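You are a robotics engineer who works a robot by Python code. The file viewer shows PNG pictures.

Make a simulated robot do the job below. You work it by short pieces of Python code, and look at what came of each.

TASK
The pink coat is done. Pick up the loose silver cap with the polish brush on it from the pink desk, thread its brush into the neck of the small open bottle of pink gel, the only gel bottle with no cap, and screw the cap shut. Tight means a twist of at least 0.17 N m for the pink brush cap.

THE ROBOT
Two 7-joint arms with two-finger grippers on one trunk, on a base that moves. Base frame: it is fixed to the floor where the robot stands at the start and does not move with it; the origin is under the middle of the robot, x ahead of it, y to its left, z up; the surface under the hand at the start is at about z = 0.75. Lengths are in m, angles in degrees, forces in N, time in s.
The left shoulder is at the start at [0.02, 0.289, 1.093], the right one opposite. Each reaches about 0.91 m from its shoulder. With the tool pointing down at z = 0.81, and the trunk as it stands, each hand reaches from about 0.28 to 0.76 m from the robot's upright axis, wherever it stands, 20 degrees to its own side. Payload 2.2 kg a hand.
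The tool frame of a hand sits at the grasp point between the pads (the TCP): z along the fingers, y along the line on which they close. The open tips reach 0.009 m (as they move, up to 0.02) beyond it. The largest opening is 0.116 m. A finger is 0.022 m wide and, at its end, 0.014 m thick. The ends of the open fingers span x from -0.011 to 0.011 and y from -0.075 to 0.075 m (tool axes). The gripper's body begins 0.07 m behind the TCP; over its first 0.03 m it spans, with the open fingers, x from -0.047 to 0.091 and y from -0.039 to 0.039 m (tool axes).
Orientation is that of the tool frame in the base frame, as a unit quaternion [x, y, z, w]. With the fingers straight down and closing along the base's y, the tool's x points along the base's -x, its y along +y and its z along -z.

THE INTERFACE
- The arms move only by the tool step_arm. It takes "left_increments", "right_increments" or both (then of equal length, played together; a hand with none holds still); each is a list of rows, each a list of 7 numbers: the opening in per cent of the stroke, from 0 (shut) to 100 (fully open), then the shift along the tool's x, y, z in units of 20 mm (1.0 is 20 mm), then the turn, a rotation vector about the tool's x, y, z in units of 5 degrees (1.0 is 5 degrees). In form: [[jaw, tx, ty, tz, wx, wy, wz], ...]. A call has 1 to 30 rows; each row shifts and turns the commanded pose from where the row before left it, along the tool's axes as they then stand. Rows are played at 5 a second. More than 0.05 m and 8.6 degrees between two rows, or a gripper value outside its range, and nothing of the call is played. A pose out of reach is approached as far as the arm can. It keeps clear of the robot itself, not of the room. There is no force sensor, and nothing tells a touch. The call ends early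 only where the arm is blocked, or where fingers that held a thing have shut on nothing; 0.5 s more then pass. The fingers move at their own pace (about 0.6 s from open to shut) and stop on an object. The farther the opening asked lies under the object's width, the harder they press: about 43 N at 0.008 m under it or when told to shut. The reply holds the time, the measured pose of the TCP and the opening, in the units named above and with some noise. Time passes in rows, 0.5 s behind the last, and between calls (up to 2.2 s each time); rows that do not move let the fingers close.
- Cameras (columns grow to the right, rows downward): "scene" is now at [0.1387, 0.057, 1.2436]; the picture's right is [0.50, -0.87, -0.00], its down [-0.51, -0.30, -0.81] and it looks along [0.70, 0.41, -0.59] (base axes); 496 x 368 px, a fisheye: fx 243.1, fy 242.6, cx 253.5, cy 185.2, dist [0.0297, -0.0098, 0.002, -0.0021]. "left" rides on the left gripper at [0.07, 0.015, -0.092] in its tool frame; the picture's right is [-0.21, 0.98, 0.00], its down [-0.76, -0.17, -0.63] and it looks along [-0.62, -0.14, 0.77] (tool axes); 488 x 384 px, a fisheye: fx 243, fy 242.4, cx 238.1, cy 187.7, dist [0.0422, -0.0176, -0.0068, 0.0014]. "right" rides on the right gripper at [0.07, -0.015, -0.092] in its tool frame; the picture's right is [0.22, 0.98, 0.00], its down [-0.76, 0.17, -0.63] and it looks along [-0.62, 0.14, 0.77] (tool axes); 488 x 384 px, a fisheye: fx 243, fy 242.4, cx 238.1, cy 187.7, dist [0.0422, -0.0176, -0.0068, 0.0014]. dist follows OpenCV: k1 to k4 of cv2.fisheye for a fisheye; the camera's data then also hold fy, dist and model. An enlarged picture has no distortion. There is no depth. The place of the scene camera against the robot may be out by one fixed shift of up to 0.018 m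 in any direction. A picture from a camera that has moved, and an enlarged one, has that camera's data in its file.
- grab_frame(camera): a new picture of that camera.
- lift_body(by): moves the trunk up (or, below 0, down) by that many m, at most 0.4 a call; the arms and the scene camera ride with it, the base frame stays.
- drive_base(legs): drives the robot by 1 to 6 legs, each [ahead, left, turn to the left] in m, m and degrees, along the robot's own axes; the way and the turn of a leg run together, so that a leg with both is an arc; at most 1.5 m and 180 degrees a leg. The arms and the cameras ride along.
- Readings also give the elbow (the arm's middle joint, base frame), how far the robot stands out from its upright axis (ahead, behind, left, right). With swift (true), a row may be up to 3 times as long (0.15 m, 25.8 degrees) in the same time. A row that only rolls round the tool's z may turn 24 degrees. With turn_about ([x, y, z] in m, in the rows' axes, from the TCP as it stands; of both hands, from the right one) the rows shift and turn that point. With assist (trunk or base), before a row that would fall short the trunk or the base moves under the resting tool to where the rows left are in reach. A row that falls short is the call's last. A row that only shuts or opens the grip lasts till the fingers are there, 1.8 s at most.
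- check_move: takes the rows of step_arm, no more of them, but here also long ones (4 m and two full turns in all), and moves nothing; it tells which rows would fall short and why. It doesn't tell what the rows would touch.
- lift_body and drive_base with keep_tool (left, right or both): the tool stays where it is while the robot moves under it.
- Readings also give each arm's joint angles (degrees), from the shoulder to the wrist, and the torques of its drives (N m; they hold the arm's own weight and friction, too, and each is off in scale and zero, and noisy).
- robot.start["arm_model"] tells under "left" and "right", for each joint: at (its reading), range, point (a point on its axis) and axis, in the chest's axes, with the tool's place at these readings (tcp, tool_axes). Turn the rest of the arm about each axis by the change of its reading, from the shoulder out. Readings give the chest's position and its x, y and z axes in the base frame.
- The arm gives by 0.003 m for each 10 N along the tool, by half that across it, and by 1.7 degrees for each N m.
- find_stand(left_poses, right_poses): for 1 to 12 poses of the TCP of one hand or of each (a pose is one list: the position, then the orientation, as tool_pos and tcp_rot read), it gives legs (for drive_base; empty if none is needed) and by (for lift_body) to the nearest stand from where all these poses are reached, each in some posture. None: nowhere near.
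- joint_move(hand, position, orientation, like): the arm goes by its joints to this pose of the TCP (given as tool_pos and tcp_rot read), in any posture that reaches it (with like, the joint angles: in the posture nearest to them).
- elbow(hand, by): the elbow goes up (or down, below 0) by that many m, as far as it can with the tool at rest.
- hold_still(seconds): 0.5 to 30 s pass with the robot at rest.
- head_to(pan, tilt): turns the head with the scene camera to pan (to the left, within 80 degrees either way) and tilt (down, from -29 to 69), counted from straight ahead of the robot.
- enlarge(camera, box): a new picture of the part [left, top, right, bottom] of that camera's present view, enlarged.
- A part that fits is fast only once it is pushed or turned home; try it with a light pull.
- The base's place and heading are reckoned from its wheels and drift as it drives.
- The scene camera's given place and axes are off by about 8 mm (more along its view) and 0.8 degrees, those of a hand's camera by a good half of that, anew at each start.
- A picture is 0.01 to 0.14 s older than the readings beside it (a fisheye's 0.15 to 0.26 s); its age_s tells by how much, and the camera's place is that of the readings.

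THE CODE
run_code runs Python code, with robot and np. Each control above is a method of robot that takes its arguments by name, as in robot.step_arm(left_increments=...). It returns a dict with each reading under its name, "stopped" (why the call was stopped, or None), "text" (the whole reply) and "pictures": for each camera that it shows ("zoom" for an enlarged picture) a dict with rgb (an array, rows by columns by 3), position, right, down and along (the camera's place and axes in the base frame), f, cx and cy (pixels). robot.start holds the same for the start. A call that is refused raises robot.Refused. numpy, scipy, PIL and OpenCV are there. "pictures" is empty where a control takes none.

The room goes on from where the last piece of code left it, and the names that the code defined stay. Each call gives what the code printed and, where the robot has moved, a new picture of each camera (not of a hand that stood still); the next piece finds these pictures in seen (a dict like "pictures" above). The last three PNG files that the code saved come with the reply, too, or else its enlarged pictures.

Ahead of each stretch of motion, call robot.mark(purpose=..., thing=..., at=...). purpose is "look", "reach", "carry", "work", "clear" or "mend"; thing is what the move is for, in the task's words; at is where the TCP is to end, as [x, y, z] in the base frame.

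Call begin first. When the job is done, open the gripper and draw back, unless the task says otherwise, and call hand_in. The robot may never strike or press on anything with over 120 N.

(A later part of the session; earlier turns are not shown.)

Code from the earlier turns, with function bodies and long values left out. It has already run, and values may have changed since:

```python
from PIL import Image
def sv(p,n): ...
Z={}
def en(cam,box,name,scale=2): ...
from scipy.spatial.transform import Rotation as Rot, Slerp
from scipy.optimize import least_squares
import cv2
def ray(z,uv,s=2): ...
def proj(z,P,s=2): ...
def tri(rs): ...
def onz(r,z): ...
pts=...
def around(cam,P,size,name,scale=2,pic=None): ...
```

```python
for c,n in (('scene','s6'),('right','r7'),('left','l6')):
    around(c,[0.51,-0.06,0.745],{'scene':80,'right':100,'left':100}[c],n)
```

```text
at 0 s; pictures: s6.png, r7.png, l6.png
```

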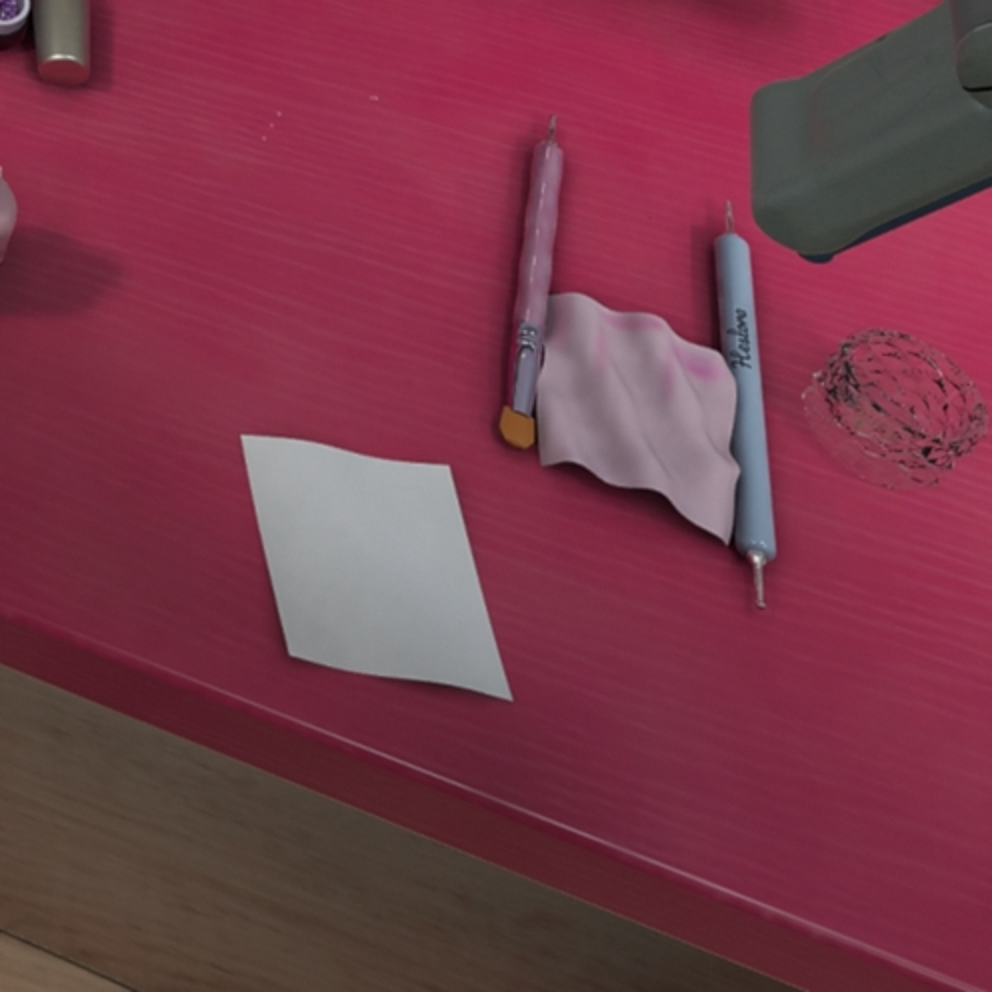

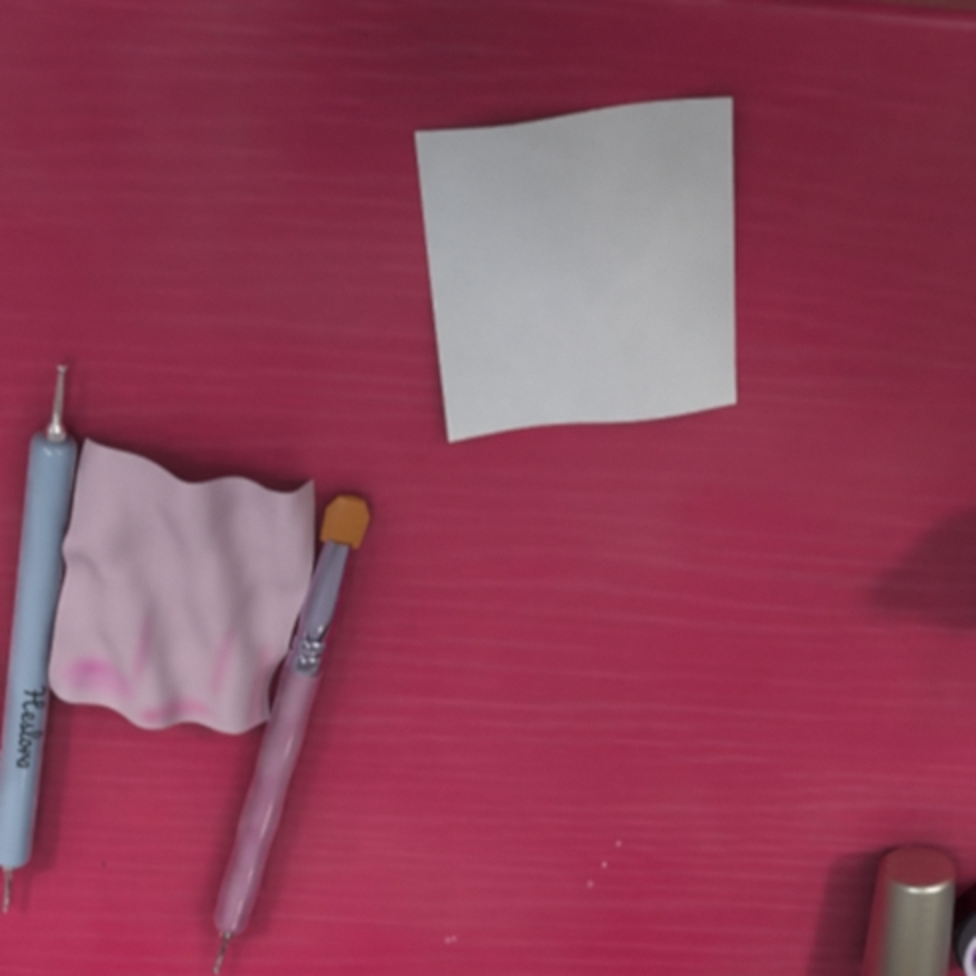

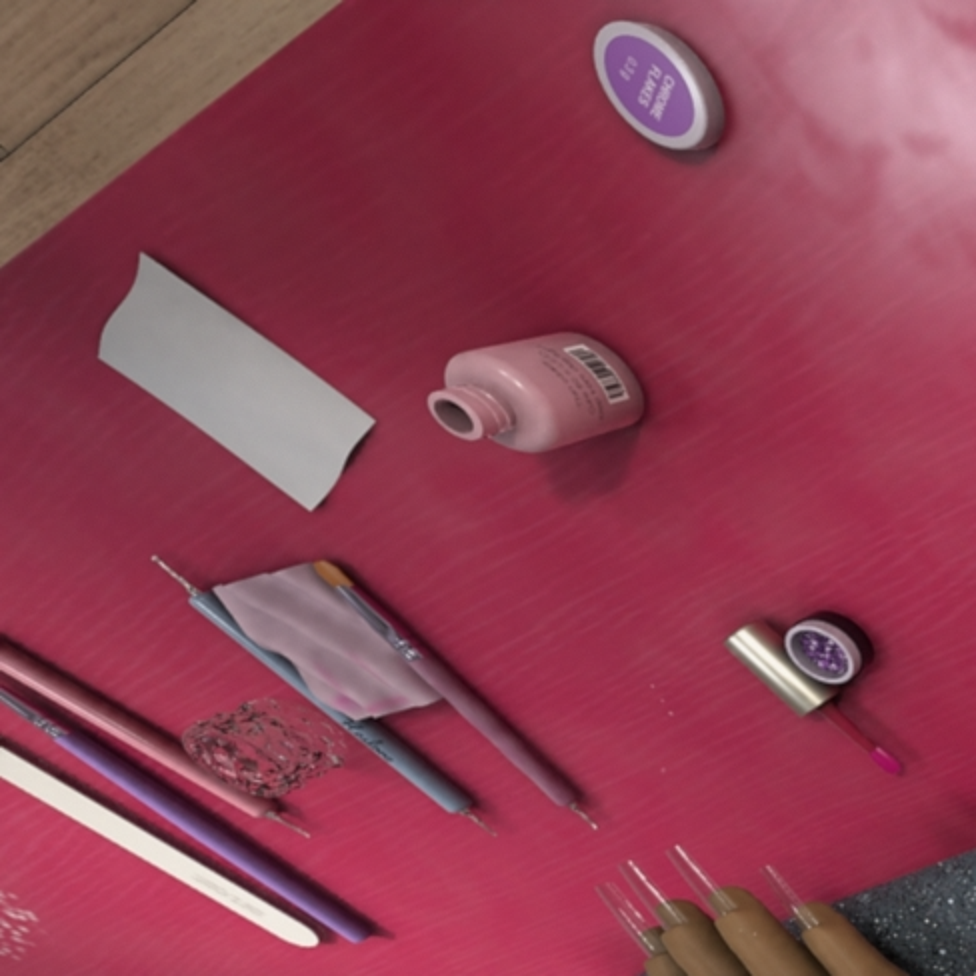

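```python
OBS={k:list(v) for k,v in pts.items() if v}
OBS.update({
'w1':[('s6',(241,435)),('r7',(737,403)),('l6',(375,422))],
'w2':[('s6',(449,465)),('r7',(449,442)),('l6',(311,511))],
'w3':[('s6',(513,701)),('r7',(415,131)),('l6',(98,357))],
'w4':[('s6',(289,655)),('r7',(732,97)),('l6',(141,251))],
'T1':[('s6',(264,138)),('r7',(618,843)),('l6',(653,686))],
'T2':[('s6',(279,114)),('r7',(590,884)),('l6',(671,714))],
'T3':[('s6',(374,98)),('r7',(450,939)),('l6',(663,770))],
'ball':[('s6',(761,604)),('r7',(62,369)),('l6',(155,559))],
'T4':[('s5',(648,770)),('r6',(198,201)),('l5',(251,368))],
'blk':[('s5',(451,438)),('r6',(500,458)),('l5',(504,444))],
'wht':[('s5',(268,326)),('r6',(670,527)),('l5',(790,436))],
'slv':[('s5',(470,292)),('r6',(435,595)),('l5',(657,622))],
'drop':[('s5',(606,190)),('r6',(230,701)),('l5',(690,812))],
})
CAM={'s':0,'r':1,'l':2}
E=np.zeros((3,6))
def cor(n,E_=None):
    z=Z[n]; e=(E if E_ is None else E_)[CAM[n[0]]]
    Rm=np.c_[z['right'],z['down'],z['along']]; R2=Rm@Rot.from_rotvec(e[3:]).as_matrix()
    o=dict(z); o['position']=z['position']+Rm@e[:3]; o['right'],o['down'],o['along']=R2.T; return o
def ba(extra=None):
    global E,PT,ZT
    keys=list(OBS); P0=np.array([tri([ray(cor(n),uv) for n,uv in OBS[k]])[0] for k in keys])
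    def res(x):
        E_=x[:18].reshape(3,6); zt=x[18]; P=x[19:].reshape(-1,3); r=[]; C={}
        for k,p in zip(keys,P):
            for n,uv in OBS[k]:
                if n not in C: C[n]=cor(n,E_)
                o,d=ray(C[n],uv); v=p-o; r+=list(np.cross(v,d)/ (0.0003*(2 if k in('tip','captop','brushbase') else 1)))
            if k[0]=='T': r.append((p[2]-zt)/0.0003)
        r+=list(E_[0,:3]/0.009)+list(E_[0,3:]/np.radians(.6))
        for i in (1,2): r+=list(E_[i,:3]/0.003)+list(E_[i,3:]/np.radians(.35))
        if extra: r+=list(extra(E_,dict(zip(keys,P)),zt))
        return np.array(r)
    s=least_squares(res,np.r_[E.ravel(),0.745,P0.ravel()],x_scale=1e-3)
    E=s.x[:18].reshape(3,6); ZT=s.x[18]; PT=dict(zip(keys,s.x[19:].reshape(-1,3)))
    sd=np.sqrt(np.diag(np.linalg.inv(s.jac.T@s.jac)))
    print('E mm/deg\n',np.c_[E[:,:3]*1e3,np.degrees(E[:,3:])].round(2),'ZT',ZT,sd[18],'cost',s.cost)
    for i,k in enumerate(keys): print(k,PT[k],(tri([ray(cor(n),uv) for n,uv in OBS[k]])[1]*1e3).round(2),sd[19+3*i:22+3*i])
ba()
```

```text
E mm/deg
 [[-0.    0.32 -0.13 -0.43 -0.45 -0.29]
 [ 0.89 -0.38 -1.21 -0.05  0.59 -0.25]
 [-0.35  0.63  1.38 -0.12 -0.34  0.45]] ZT 0.7472029234873211 0.003636211388707783 cost 9.121879078264048
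mouth [0.4812 0.0645 0.7985] [0.14 0.12 0.06] [0.0025 0.0022 0.0033]
pot [0.5751 0.0782 0.7596] [0.25 0.15 0.12] [0.0029 0.0023 0.0036]
tip [0.6266 0.0704 0.7567] [0.17 0.29 0.46] [0.0032 0.0024 0.0037]
brushbase [0.6162 0.0674 0.7568] [0.29 0.42 0.16] [0.0031 0.0024 0.0036]
captop [0.5621 0.0517 0.7542] [0.21 0.15 0.09] [0.0029 0.0023 0.0036]
w1 [ 0.4747 -0.0174  0.7484] [0.17 0.18 0.26] [0.0027 0.0024 0.0036]
w2 [ 0.4924 -0.0653  0.7503] [0.11 0.07 0.05] [0.0027 0.0027 0.0036]
w3 [ 0.4402 -0.0848  0.7483] [0.11 0.1  0.03] [0.0027 0.0027 0.0036]
w4 [ 0.4227 -0.0369  0.7504] [0.04 0.04 0.07] [0.0026 0.0025 0.0036]
T1 [ 0.5749 -0.0071  0.7472] [0.13 0.04 0.13] [0.003  0.0025 0.0036]
T2 [ 0.5865 -0.0097  0.7472] [0.11 0.03 0.12] [0.003  0.0025 0.0036]
T3 [ 0.6077 -0.0342  0.7472] [0.02 0.02 0.02] [0.0031 0.0026 0.0036]
ball [ 0.4928 -0.1344  0.7522] [0.11 0.1  0.03] [0.0028 0.003  0.0037]
T4 [0.5186 0.2763 0.7472] [0.23 0.26 0.07] [0.0027 0.0025 0.0036]
blk [0.5503 0.3679 0.8195] [0.11 0.08 0.07] [0.0028 0.0029 0.0033]
wht [0.5679 0.4558 0.8198] [0.07 0.18 0.14] [0.003  0.0034 0.0034]
slv [0.6198 0.4079 0.8196] [0.15 0.11 0.15] [0.0032 0.0032 0.0034]
drop [0.7203 0.4132 0.8041] [0.19 0.19 0.01] [0.0038 0.0033 0.0037]
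at 0 s; pictures: none, as the robot has not moved
```

```python
def unit(v): v=np.array(v,float); return v/np.linalg.norm(v)
def circ(c,ax,r,n=60):
    ax=unit(ax); a=unit(np.cross(ax,[0.3,0.5,0.8])); b=np.cross(ax,a); t=np.linspace(0,2*np.pi,n)
    return np.array(c)+r*(np.outer(np.cos(t),a)+np.outer(np.sin(t),b))
def overlay(n,curves,out,col=(0,255,0)):
    z=cor(n); im=np.array(Image.fromarray(z['rgb']).resize((z['rgb'].shape[1]*2,z['rgb'].shape[0]*2),Image.BICUBIC))
    for c in curves:
        p=proj(z,c); cv2.polylines(im,[np.round(p*16).astype(np.int32)],False,col,1,cv2.LINE_AA,4)
    Image.fromarray(im).save(out); return im
up=np.array([0,0,1.])
ct=PT['captop']; ax=unit(PT['tip']-ct); print(ax,np.degrees(np.arctan2(ax[1],ax[0])),np.linalg.norm(PT['tip']-ct))
pot=PT['pot']; m=PT['mouth']
cur=[circ(ct,ax,.0078),circ(ct+ax*.035,ax,.0095),circ(pot,up,.0122),circ([pot[0],pot[1],ZT+.008],up,.0133),circ([pot[0],pot[1],ZT],up,.0133)]
a=[overlay(n,cur,'o.png') for n in('s1','r1','l1')]
Image.fromarray(np.hstack([a[0][250:850,280:720],a[1][200:800,280:720],a[2][300:900,200:880]])).save('o1.png')
cur=[circ(m,up,.0068),circ(m,up,.0047),circ(m-up*.011,up,.0068),circ([m[0],m[1],ZT+.033],up,.0155),circ([m[0],m[1],ZT],up,.0155)]
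a=[overlay(n,cur,'o.png') for n in('s2','r2','l2')]
Image.fromarray(np.hstack([a[0][250:750,280:680],a[1][230:730,250:680],a[2][280:780,280:840]])).save('o2.png')
```

```text
[0.9597 0.2784 0.0375] 16.178037993551282 0.06727637152553663
at 0 s; pictures: o1.png, o.png, o2.png
```

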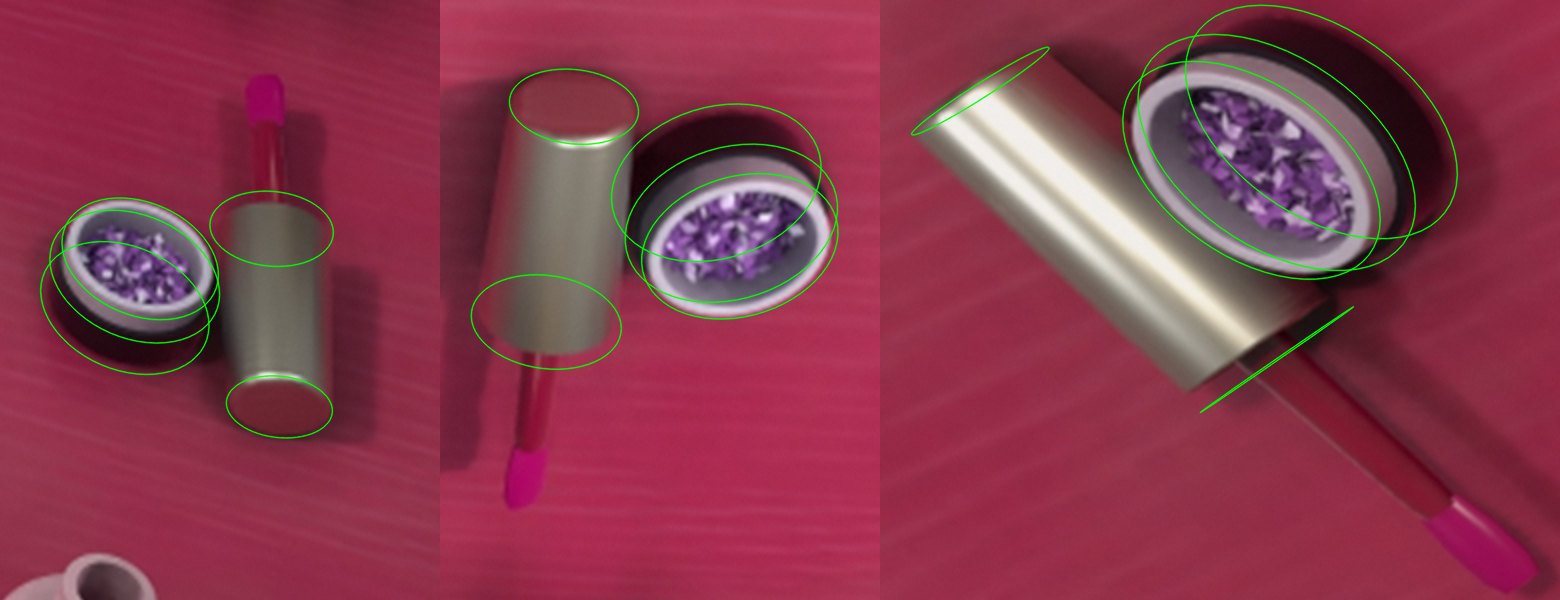

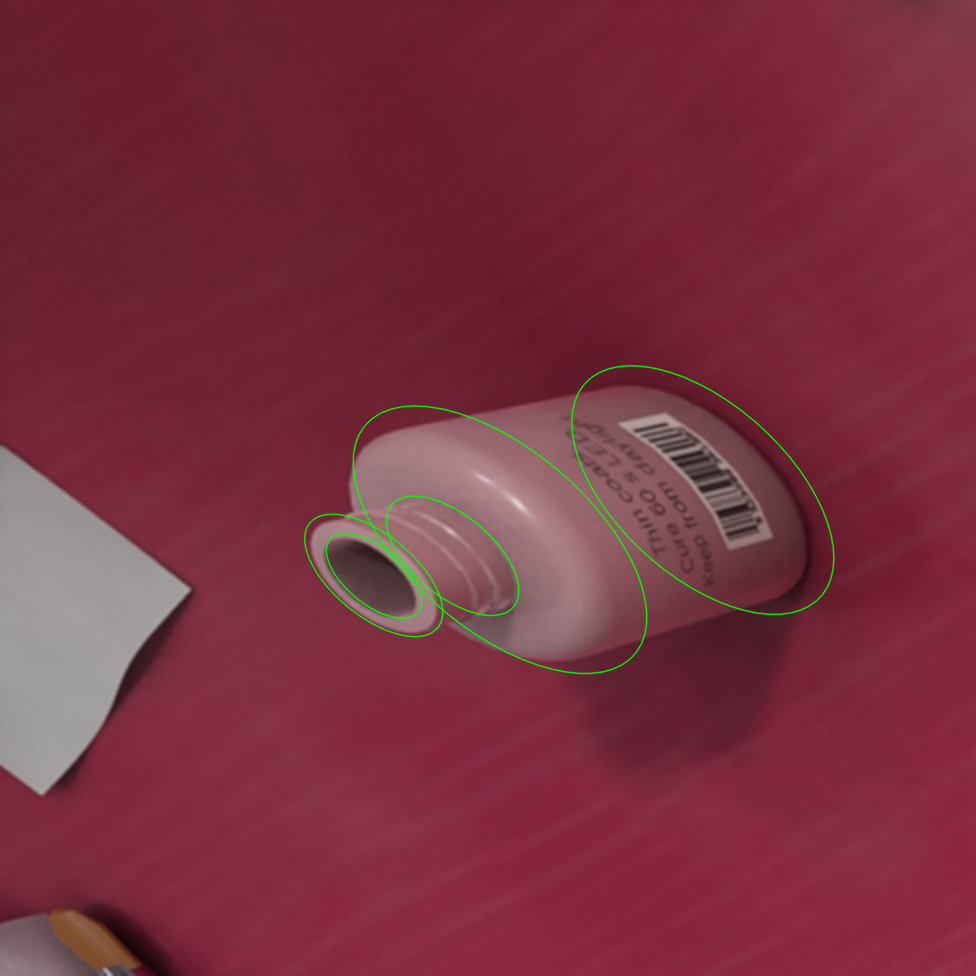

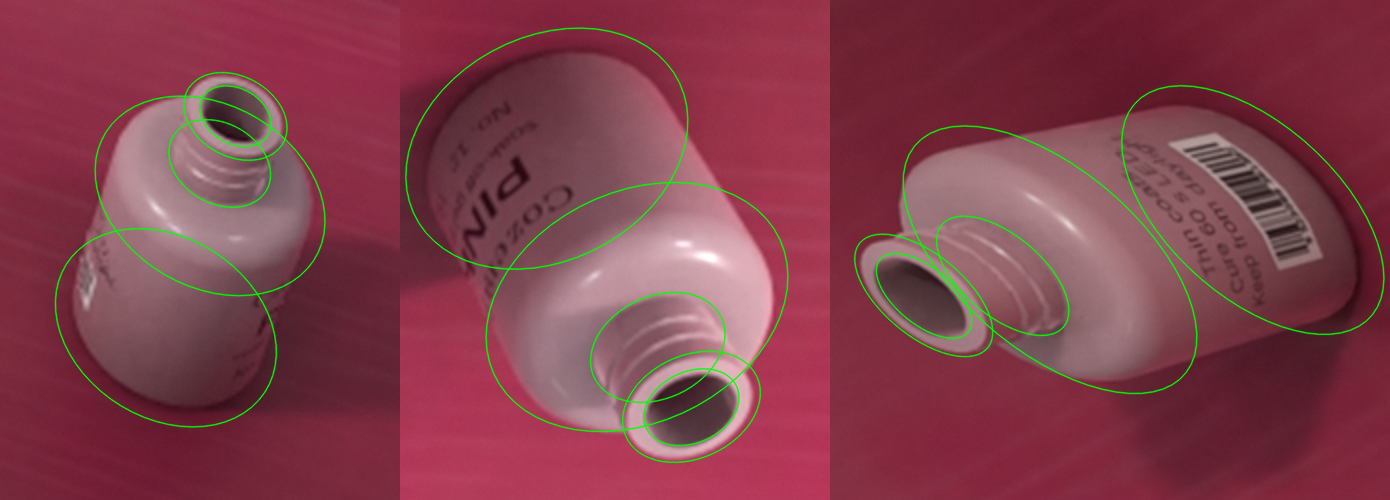

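```python
def overlay(n,curves,out=None,col=(0,255,0)):
    z=cor(n); im=np.array(Image.fromarray(z['rgb']).resize((z['rgb'].shape[1]*2,z['rgb'].shape[0]*2),Image.BICUBIC))
    for c in curves:
        p=proj(z,c); cv2.polylines(im,[np.round(p*16).astype(np.int32)],False,col,1,cv2.LINE_AA,4)
    if out: Image.fromarray(im).save(out)
    return im
cur=[circ(ct+ax*.0005,ax,.0074),circ(ct+ax*.0333,ax,.0087),circ(pot,up,.0113),circ([pot[0],pot[1],ZT+.008],up,.0122),circ([pot[0],pot[1],ZT+.0005],up,.0122)]
a=[overlay(n,cur) for n in('s1','r1','l1')]
Image.fromarray(np.hstack([a[0][250:850,280:720],a[1][200:800,280:720],a[2][300:900,200:880]])).save('o1.png')
cur=[circ(m,up,.0062),circ(m,up,.0043),circ(m-up*.011,up,.0062),circ([m[0],m[1],ZT+.034],up,.0138),circ([m[0],m[1],ZT+.0015],up,.0138)]
a=[overlay(n,cur) for n in('s2','r2','l2')]
Image.fromarray(np.hstack([a[0][250:750,280:680],a[1][230:730,250:680],a[2][280:780,280:840]])).save('o2.png')
axh=unit([ax[0],ax[1],0]); lf=np.cross(up,axh)
print('pot s,p',(pot-ct)@axh,(pot-ct)@lf,'bottle',(m-ct)@axh,(m-ct)@lf)
st=robot.start
def pose(st,h): return np.array(st[h+'_tool_pos']),Rot.from_quat(st[h+'_tcp_rot'])
p,R=pose(st,'left')
def box(x0,x1,y0,y1,z0,z1):
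    o=[np.array([[x0,y0,z],[x1,y0,z],[x1,y1,z],[x0,y1,z],[x0,y0,z]]) for z in(z0,z1)]
    return o+[np.array([o[0][i],o[1][i]]) for i in range(4)]
cur=box(-.03,.03,-.039,.039,-.075,-.13)+box(-.011,.011,.057,.071,-.03,.009)+box(-.011,.011,-.057,-.071,-.03,.009)+[circ([0,0,-.13],up,.04),circ([0,0,-.2076],[0.1174,-.993,0],.05),circ([.07,.015,-.092],[-.62,-.14,.77],.004)]
overlay('s4',[p+R.apply(c) for c in cur],'o3.png')
# pad corners seen by the right camera, in tool axes
p,R=pose(st,'right')
for n,uv,y in (('r4',(280,101),.0573),('r4',(176,254),.0573),('r4',(322,345),.0573),('r4',(188,505),.0573),('r5',(598,112),-.0573),('r5',(617,490),-.0573)):
    o,d=ray(cor(n),uv); o=R.inv().apply(o-p); d=R.inv().apply(d); print(n,uv,o+d*(y-o[1])/d[1])
```

```text
pot s,p 0.019909923131985627 0.02188890552577285 bottle -0.07409194948940513 0.03490909376475752
r4 (280, 101) [ 0.0208  0.0573 -0.0022]
r4 (176, 254) [ 0.0021  0.0573 -0.0024]
r4 (322, 345) [ 0.0112  0.0573 -0.0229]
r4 (188, 505) [-0.0103  0.0573 -0.023 ]
r5 (598, 112) [ 0.0152 -0.0573  0.0085]
r5 (617, 490) [-0.0373 -0.0573  0.0028]
at 0 s; pictures: o1.png, o2.png, o3.png
```

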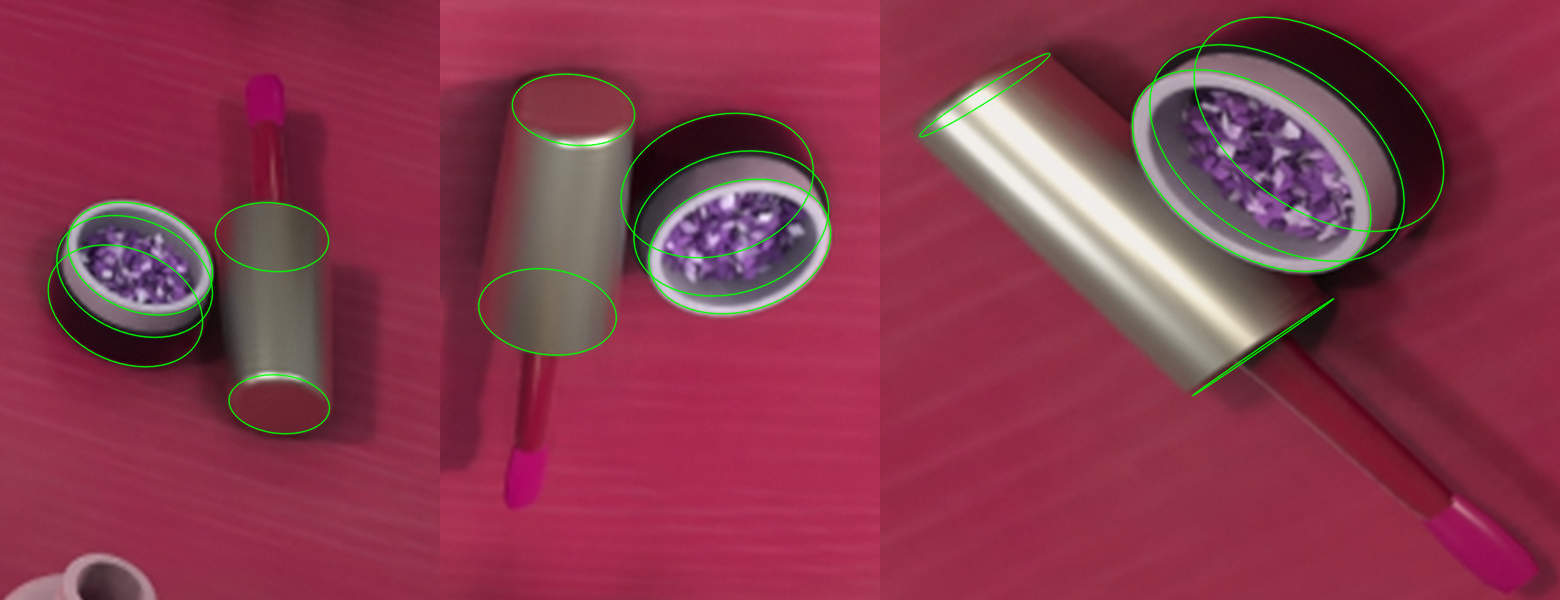

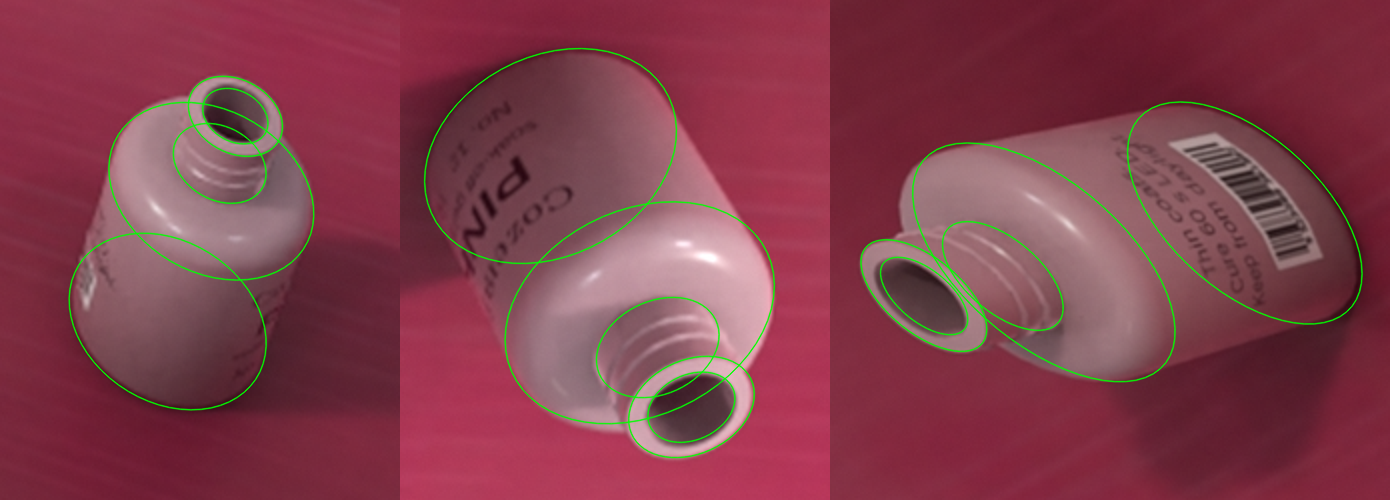

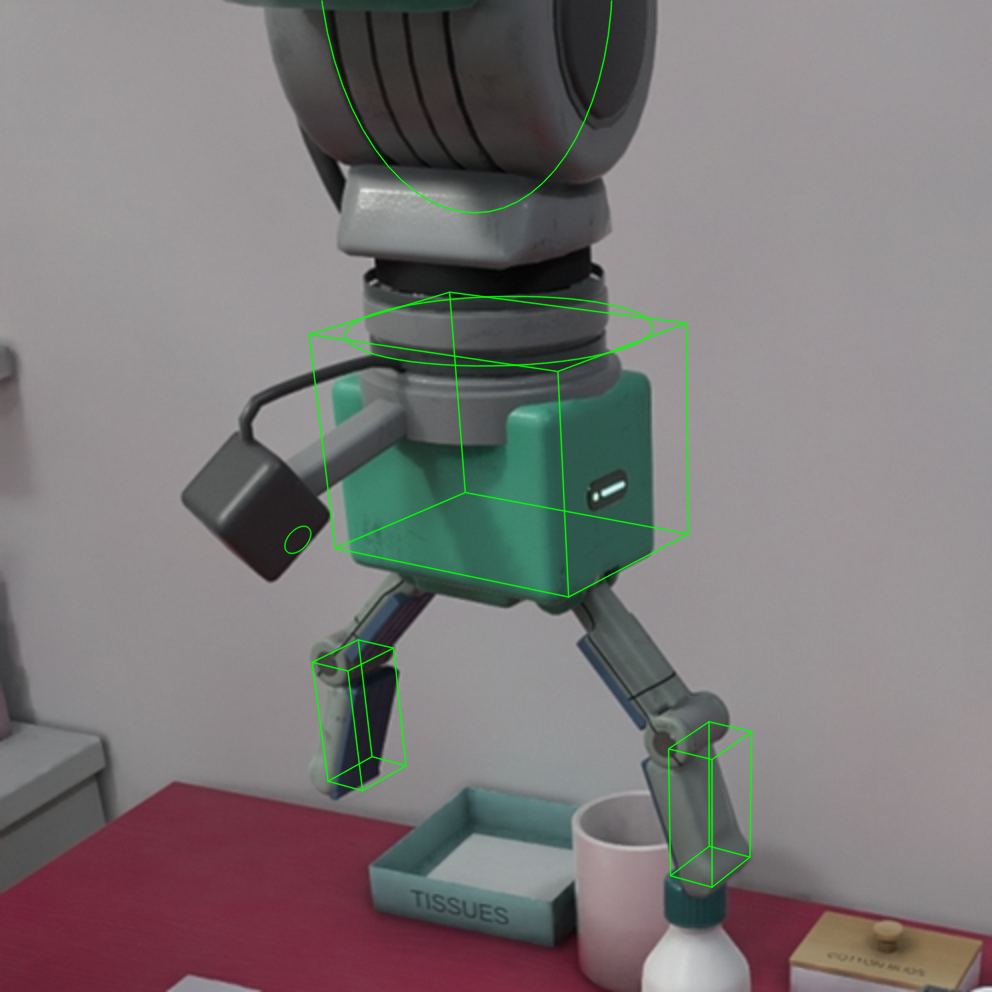

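```python
def Rdown(h):
    h=np.radians(h); x=-np.array([np.cos(h),np.sin(h),0]); z=-up; return Rot.from_matrix(np.c_[x,np.cross(z,x),z])
def Rside(psi,pitch):
    a,b=np.radians([psi,pitch]); h=np.array([np.cos(a),np.sin(a),0]); z=h*np.cos(b)-up*np.sin(b); x=up*np.cos(b)+h*np.sin(b)
    return Rot.from_matrix(np.c_[x,np.cross(z,x),z])
def rows_from(p,R,way):
    out=[]
    for q,S,j in way:
        out.append([float(j)]+list(map(float,R.inv().apply(q-p)/0.02))+list(map(float,np.degrees((R.inv()*S).as_rotvec())/5))); p,R=q,S
    return out
def bez(P,t):
    P=[np.array(a,float) for a in P]
    while len(P)>1: P=[a*(1-t)+b*t for a,b in zip(P[:-1],P[1:])]
    return P[0]
def ease(n,a=0.25):
    t=(np.arange(n)+.5)/n; v=np.minimum(1,np.minimum(t,1-t)/a); v=np.sin(v*np.pi/2); return np.cumsum(v)/v.sum()
def ramp(t,a,b): return float(np.clip((t-a)/(b-a),0,1))
def path(P,R0,R1,j0,j1,n,rr=(0,1),jr=(0,1)):
    w=(R0.inv()*R1).as_rotvec()
    return [(bez(P,t),R0*Rot.from_rotvec(w*ramp(t,*rr)),j0+(j1-j0)*ramp(t,*jr)) for t in ease(n)]
def lim(rows):
    r=np.array(rows); return np.linalg.norm(r[:,1:4],axis=1).max()*.02,np.linalg.norm(r[:,4:],axis=1).max()*5
hd=np.degrees(np.arctan2(ax[1],ax[0]))
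g=ct-axh*0.0045; g[2]=ZT+0.022
p,R=pose(st,'right')
for psi in (60,75,90,105):
    h=np.array([np.cos(np.radians(psi)),np.sin(np.radians(psi)),0])
    way=[(g+up*.04,Rdown(hd),21),(g,Rdown(hd),21),(g+up*.1,Rdown(hd),10),(m-h*.013+up*.09,Rside(psi,0),10),(m-h*.013+up*.03,Rside(psi,0),10),(m-h*.005-up*.028,Rside(psi,15),40)]
    print(psi,robot.check_move(right_increments=rows_from(p,R,way))['text'])
```

```text
60 every row is in reach
75 every row is in reach
90 every row is in reach
105 every row is in reach
at 0 s; pictures: scene
```

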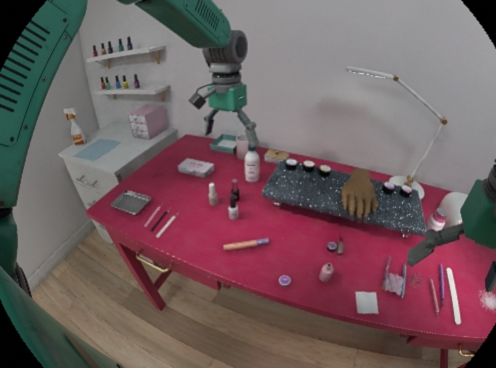

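```python
CMD={h:pose(st,h) for h in('left','right')}
def go(right=None,left=None,**kw):
    global st
    a={}
    for h,w in(('right',right),('left',left)):
        if w: a[h+'_increments']=rows_from(*CMD[h],w); print(h,len(w),'rows, max step',lim(a[h+'_increments']))
    st=robot.step_arm(**a,**kw)
    for h,w in(('right',right),('left',left)):
        if w:
            CMD[h]=(w[-1][0].copy(),w[-1][1]); p,R=pose(st,h)
            print(h,'pos',p,'err mm',((p-CMD[h][0])*1e3).round(1),'rot err',np.degrees((R*CMD[h][1].inv()).as_rotvec()).round(2),'grip',st[h+'_grip_width'],'\n q',st[h+'_joint angles'],'\n tau',st[h+'_joint torques'],'elbow',st[h+'_elbow'])
    print('stopped',st['stopped'],'t',st['time'],'chest',st['chest position'],st['robot x, y, heading'])
    return st
p,R=CMD['right']; pre=g+up*0.035
way=path([p,p+(pre-p)*[.6,.6,.15],pre+up*.10,pre],R,Rdown(hd),100,21,15,rr=(0,.8),jr=(0,.7))
robot.mark(purpose='reach',thing='silver cap with the polish brush',at=g.tolist())
go(right=way)
around('right',ct+up*.02,130,'r8'); around('scene',ct+up*.025,50,'s8'); around('left',ct+up*.025,60,'l8')
```

```text
right 15 rows, max step (np.float64(0.03259516184370939), np.float64(1.6308494964646298))
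right pos [0.5566 0.0497 0.8076] err mm [-1.2 -0.7  3.4] rot err [0.11 0.02 0.03] grip 0.0228 
 q [110.3, -17.3, 35.2, 61.6, -33.8, -55.0, 33.4] 
 tau [21.71, 3.81, 4.22, -5.21, 0.07, 0.01, -0.18] elbow [0.3485, -0.163, 1.1884]
stopped None t 4.0 chest [0.0063, 0.002, 1.0914] [-0.0011, 0.0019, 0.2]
at 4 s; pictures: scene, right, r8.png, s8.png, l8.png
```

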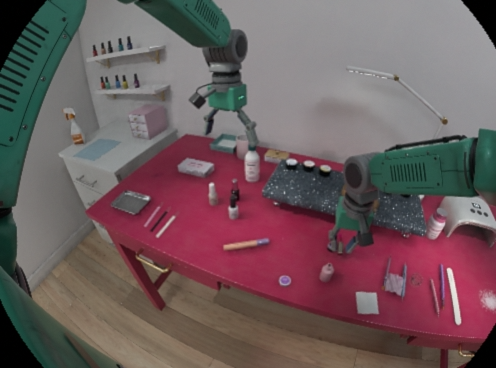

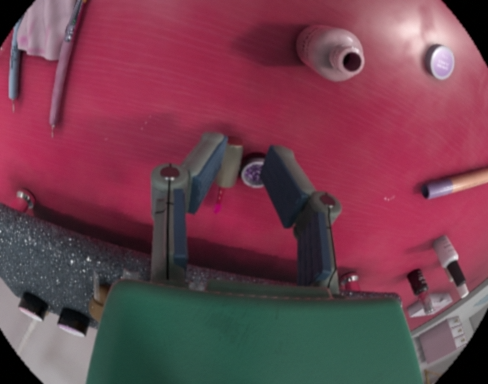

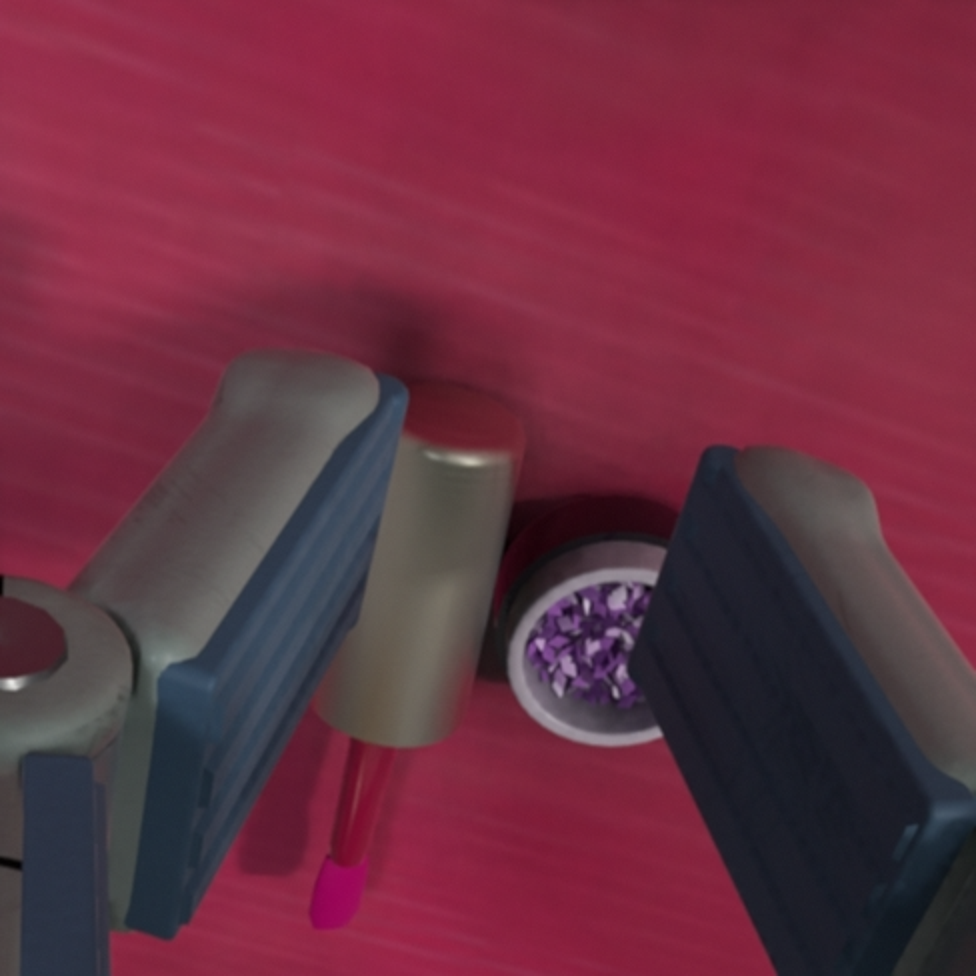

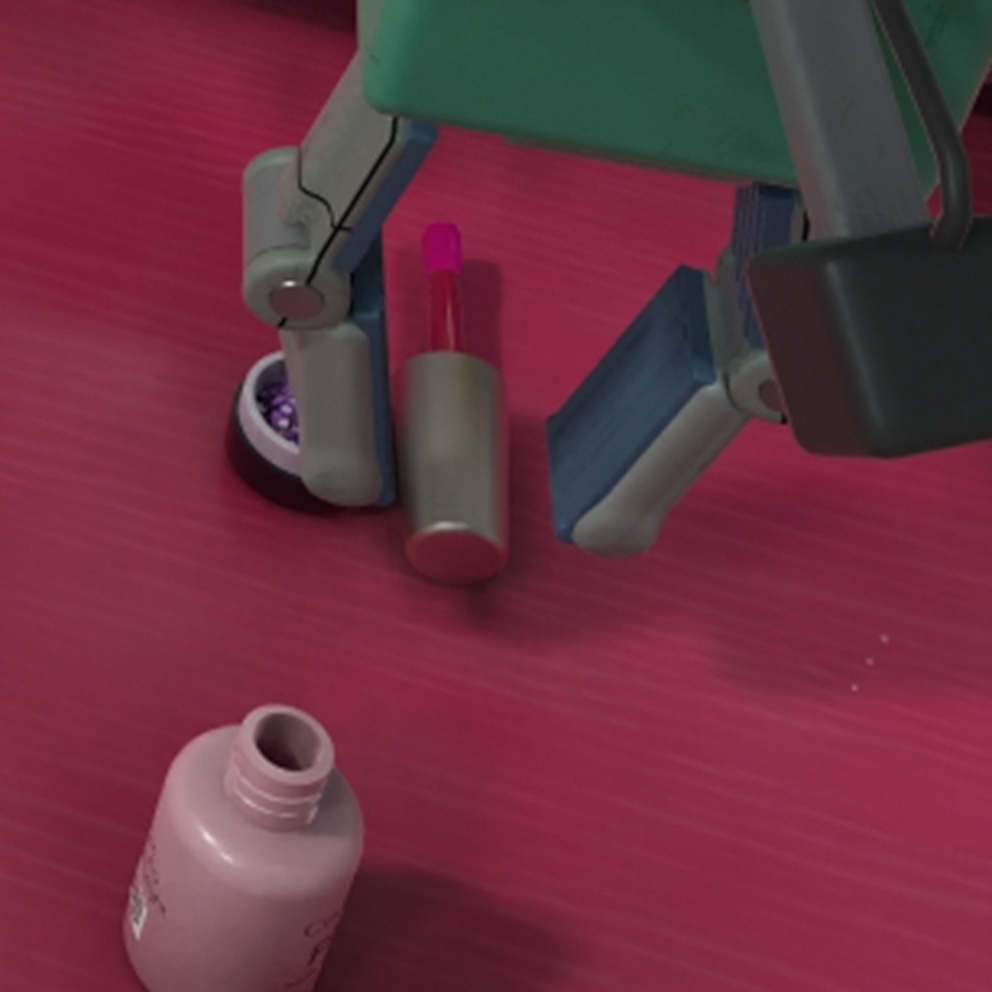

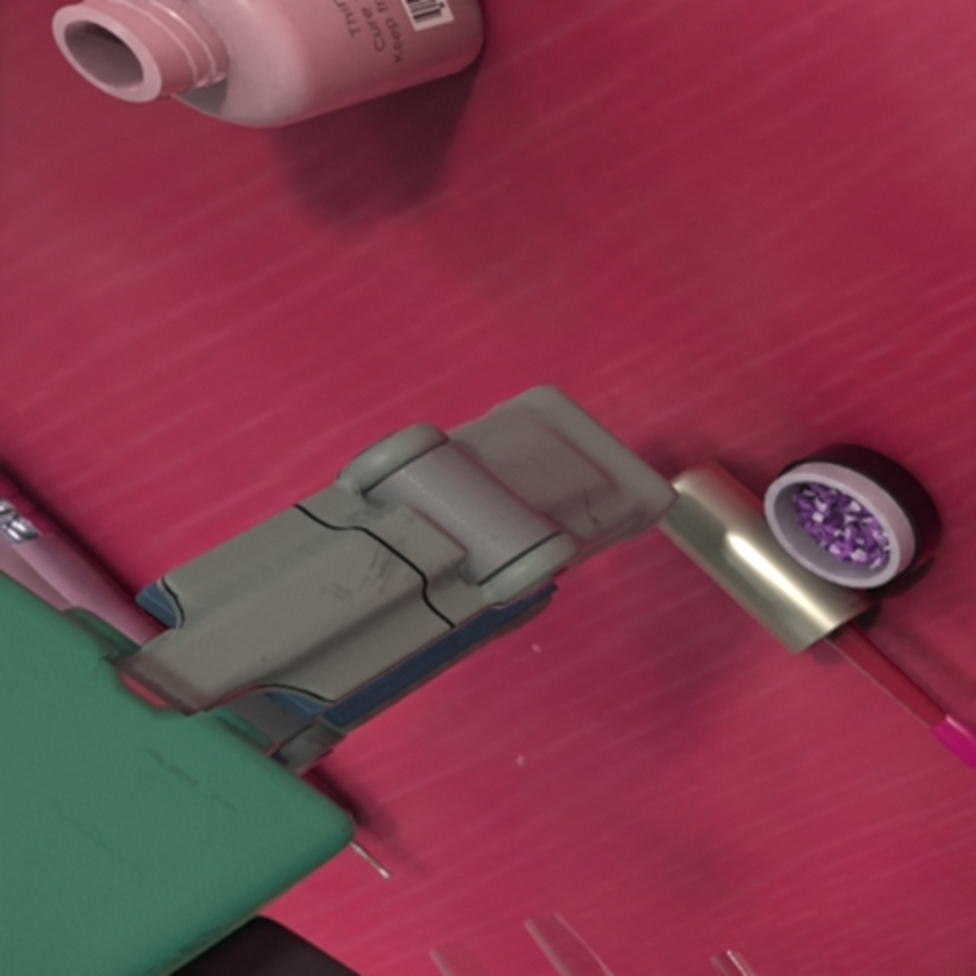

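```python
r=robot.grab_frame(camera='right'); print(r['text'])
for n in('s1','s8','l1','l8','r8'): print(n,Z[n]['position'],Z[n]['along'],Z[n]['right'])
for k,n,uv in (('mouth','s8',(286,744)),('T1','s8',(854,687)),('T2','s8',(884,638)),('captop','s8',(456,555)),('mouth','l8',(108,52)),('pot','l8',(833,529)),('T2','l8',(536,648)),('T3','l8',(520,761))):
    print(k,n,uv,proj(cor(n),PT[k]))
around('right',m-up*.01,90,'r9'); around('right',[0.575,-0.04,ZT],130,'r10')
for n in('r9','r10'): print(n,Z[n]['position'],Z[n]['along'],Z[n]['right'])
for k in('T1','T2','T3'): print(k,proj(cor('r10'),PT[k]))
```

```text
taken
s1 [0.1387 0.057  1.2436] [ 0.6979  0.405  -0.5907] [ 0.5014 -0.8652 -0.0008]
s8 [0.1399 0.0582 1.2433] [ 0.6973  0.4044 -0.5918] [ 0.5014 -0.8652 -0.0004]
l1 [0.4914 0.3872 1.0966] [ 0.6183 -0.1358 -0.7742] [ 0.2141  0.9768 -0.0003]
l8 [0.4916 0.3875 1.0969] [ 0.6175 -0.1366 -0.7747] [ 0.2141  0.9768 -0.0015]
r8 [0.4958 0.0152 0.8985] [ 0.5559  0.3015 -0.7746] [-0.4779  0.8784 -0.0011]
mouth s8 (286, 744) [286.2141 743.7785]
T1 s8 (854, 687) [853.3067 687.0749]
T2 s8 (884, 638) [883.572  638.1553]
captop s8 (456, 555) [455.2788 555.8394]
mouth l8 (108, 52) [108.7507  52.7066]
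pot l8 (833, 529) [833.7921 529.8106]
T2 l8 (536, 648) [537.959  648.2076]
T3 l8 (520, 761) [521.7578 760.3602]
r9 [0.4958 0.0152 0.8985] [ 0.5559  0.3015 -0.7746] [-0.4779  0.8784 -0.0011]
r10 [0.4958 0.0152 0.8985] [ 0.5559  0.3015 -0.7746] [-0.4779  0.8784 -0.0011]
T1 [844.7947 721.7643]
T2 [807.8641 778.2664]
T3 [619.4182 817.307 ]
at 4 s; pictures: r9.png, r10.png
```

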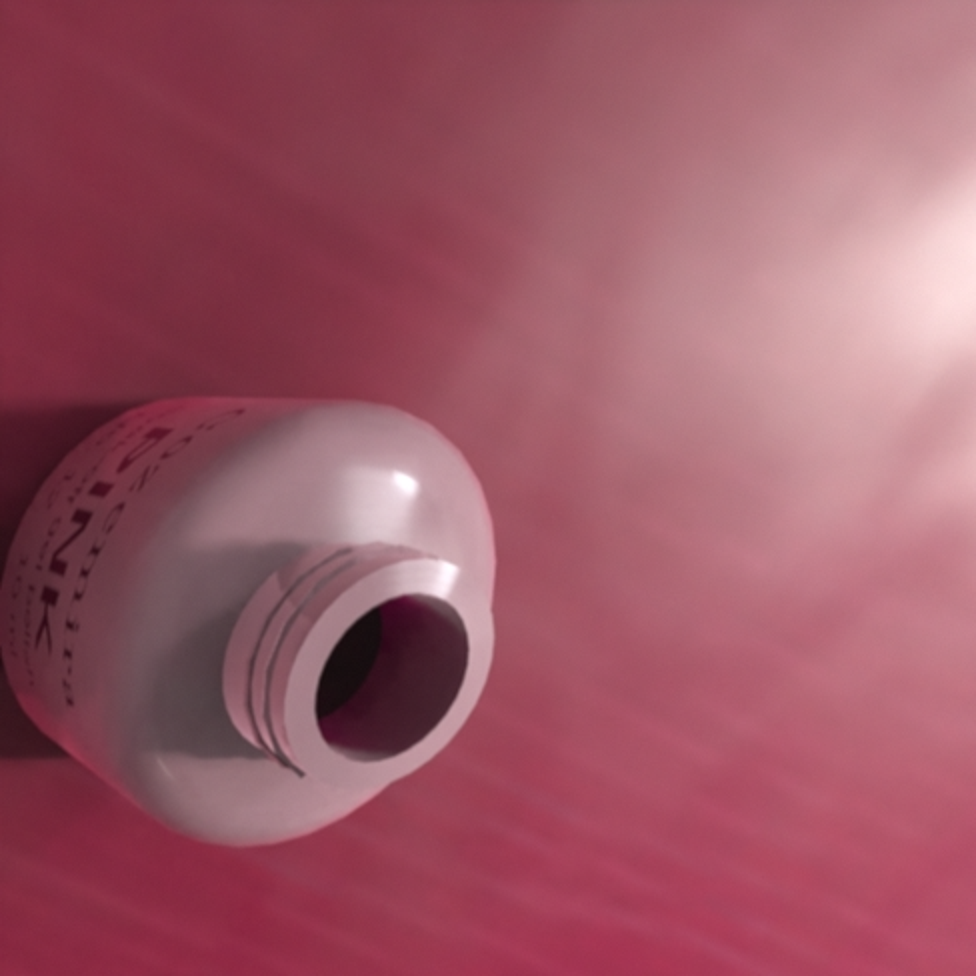

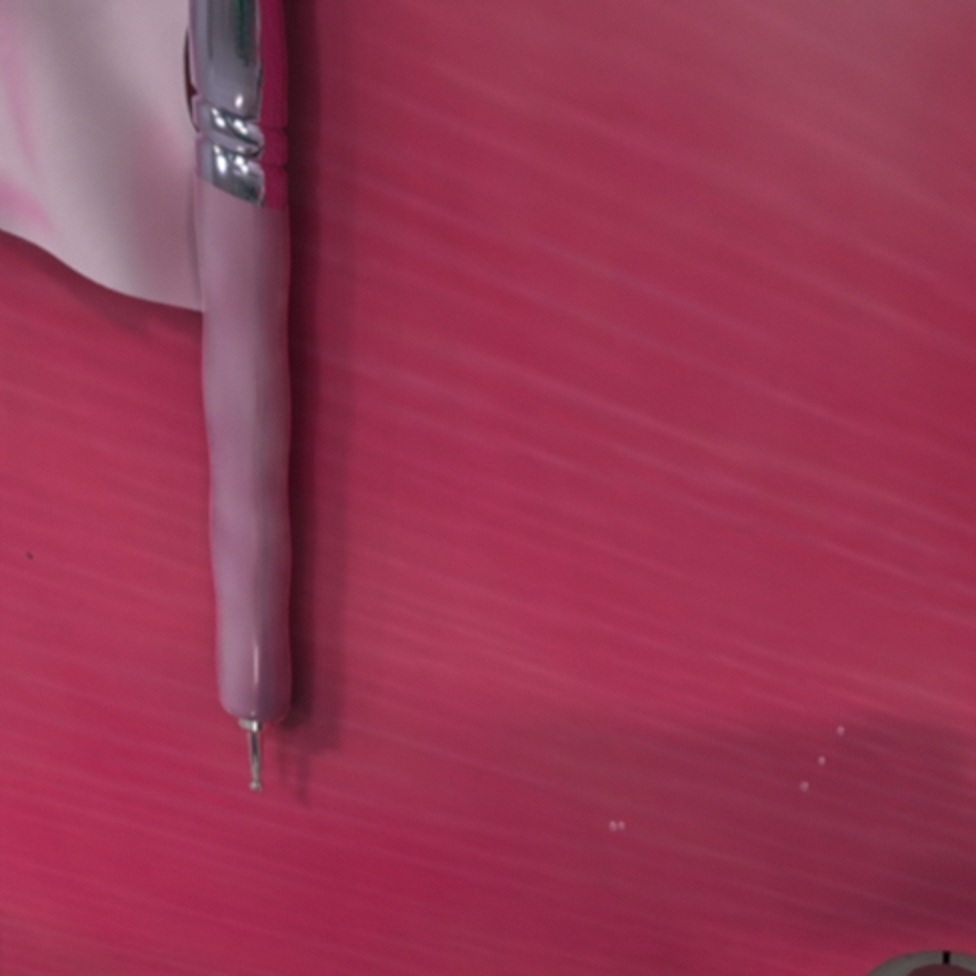

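```python
for k,n,uv in (('mouth','r9',(392,677)),('T1','r10',(840,730)),('T2','r10',(804,786)),('T3','r10',(617,826)),('brushbase','r8',(346,862)),('tip','r8',(330,922)),('mouth','s8',(286,744)),('T1','s8',(854,687)),('T2','s8',(884,638))):
    OBS[k].append((n,uv))
OBS['ball2']=[('r10',(255,785)),('l6',(594,826)),('s6',(554,119)),('r7',(217,970))]
ba()
ct=PT['captop']; ax=unit(PT['tip']-ct); axh=unit([ax[0],ax[1],0]); lf=np.cross(up,axh); pot=PT['pot']; m=PT['mouth']; hd=np.degrees(np.arctan2(ax[1],ax[0]))
def spz(q): return np.array([(q-ct)@axh,(q-ct)@lf,q[2]-ZT])*1e3
p,R=pose(st,'right'); print('hd',hd,'tcp',spz(p),'pot',spz(pot))
for name,o in (('R near',[('r8',(405,385)),('s8',(557,538))]),('R far',[('r8',(357,620)),('s8',(547,422))]),('L near',[('r8',(705,449)),('s8',(394,502))]),('R up near',[('r8',(213,683)),('s8',(697,374))]),('R up far',[('r8',(176,936)),('s8',(682,268))]),('L far',[('r8',(630,665)),('l8',(678,492))])):
    q,e=tri([ray(cor(n),uv) for n,uv in o]); print(name,spz(q),'tool',R.inv().apply(q-p)*1e3,e*1e3)
cur=[circ(ct+ax*.0005,ax,.0074),circ(ct+ax*.0333,ax,.0087),circ(pot,up,.0111),circ([pot[0],pot[1],ZT+.008],up,.012),circ([pot[0],pot[1],ZT+.0005],up,.012)]
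overlay('r8',cur,'o1.png');
```

```text
E mm/deg
 [[-0.93  0.53  0.4  -0.27 -0.34 -0.25]
 [ 1.57 -0.62 -0.9  -0.22  0.49 -0.15]
 [ 1.34  1.83  1.79 -0.29 -0.38  0.6 ]] ZT 0.7468811262247959 0.002244839309670985 cost 11.730339933944803
mouth [0.4829 0.0653 0.798 ] [0.11 0.09 0.07 0.05 0.04] [0.0021 0.002  0.0022]
pot [0.5771 0.0788 0.7594] [0.27 0.14 0.15] [0.0023 0.0021 0.0022]
tip [0.6288 0.0708 0.7564] [0.2  0.37 0.35 0.28] [0.0024 0.0022 0.0023]
brushbase [0.6184 0.0678 0.7567] [0.37 0.37 0.16 0.15] [0.0024 0.0022 0.0023]
captop [0.564  0.0522 0.7539] [0.2  0.16 0.07] [0.0024 0.0021 0.0023]
w1 [ 0.4763 -0.0168  0.7478] [0.16 0.2  0.28] [0.0023 0.0021 0.0022]
w2 [ 0.4939 -0.0648  0.7498] [0.11 0.1  0.04] [0.0024 0.0022 0.0022]
w3 [ 0.4416 -0.0843  0.7476] [0.13 0.14 0.04] [0.0024 0.0022 0.0023]
w4 [ 0.4241 -0.0362  0.7496] [0.07 0.02 0.07] [0.0023 0.0021 0.0023]
T1 [ 0.5768 -0.0067  0.7468] [0.14 0.01 0.09 0.14 0.04] [0.0024 0.0022 0.0022]
T2 [ 0.5884 -0.0093  0.7469] [0.12 0.04 0.19 0.13 0.02] [0.0025 0.0022 0.0022]
T3 [ 0.6096 -0.0339  0.7469] [0.06 0.05 0.09 0.04] [0.0025 0.0023 0.0023]
ball [ 0.4942 -0.1341  0.7516] [0.12 0.14 0.03] [0.0026 0.0023 0.0023]
T4 [0.5211 0.2775 0.7468] [0.23 0.27 0.07] [0.002  0.0019 0.0023]
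blk [0.5529 0.3692 0.8194] [0.12 0.08 0.1 ] [0.0019 0.0019 0.0023]
wht [0.5707 0.4573 0.8198] [0.07 0.15 0.11] [0.002  0.0019 0.0023]
slv [0.6226 0.4092 0.8197] [0.15 0.11 0.16] [0.0021 0.002  0.0023]
drop [0.7234 0.4142 0.8045] [0.18 0.19 0.03] [0.0023 0.0021 0.0023]
ball2 [ 0.6251 -0.0813  0.7513] [0.26 0.3  0.19 0.08] [0.0026 0.0024 0.0023]
hd 15.993390149486903 tcp [-7.8483 -0.3797 60.7189] pot [19.9215 21.9547 12.4852]
R near [-17.9337  -7.1757  36.9224] tool [10.118  -6.8047 23.7802] [0.0665 0.0665]
R far [ 3.4941 -6.9131 37.5155] tool [-11.3109  -6.6225  23.1935] [0.0177 0.0177]
L near [-18.0702  16.1845  37.7278] tool [10.1652 16.5574 23.021 ] [0.1607 0.1607]
R up near [-17.9787 -16.8121  76.9115] tool [ 10.1884 -16.3616 -16.228 ] [0.284 0.284]
R up far [  2.6468 -16.6504  76.4759] tool [-10.4375 -16.2793 -15.7864] [0.017 0.017]
L far [ 4.7366 19.2341 30.5619] tool [-12.651   19.506   30.1993] [2.8565 2.8565]
at 4 s; pictures: o1.png
```

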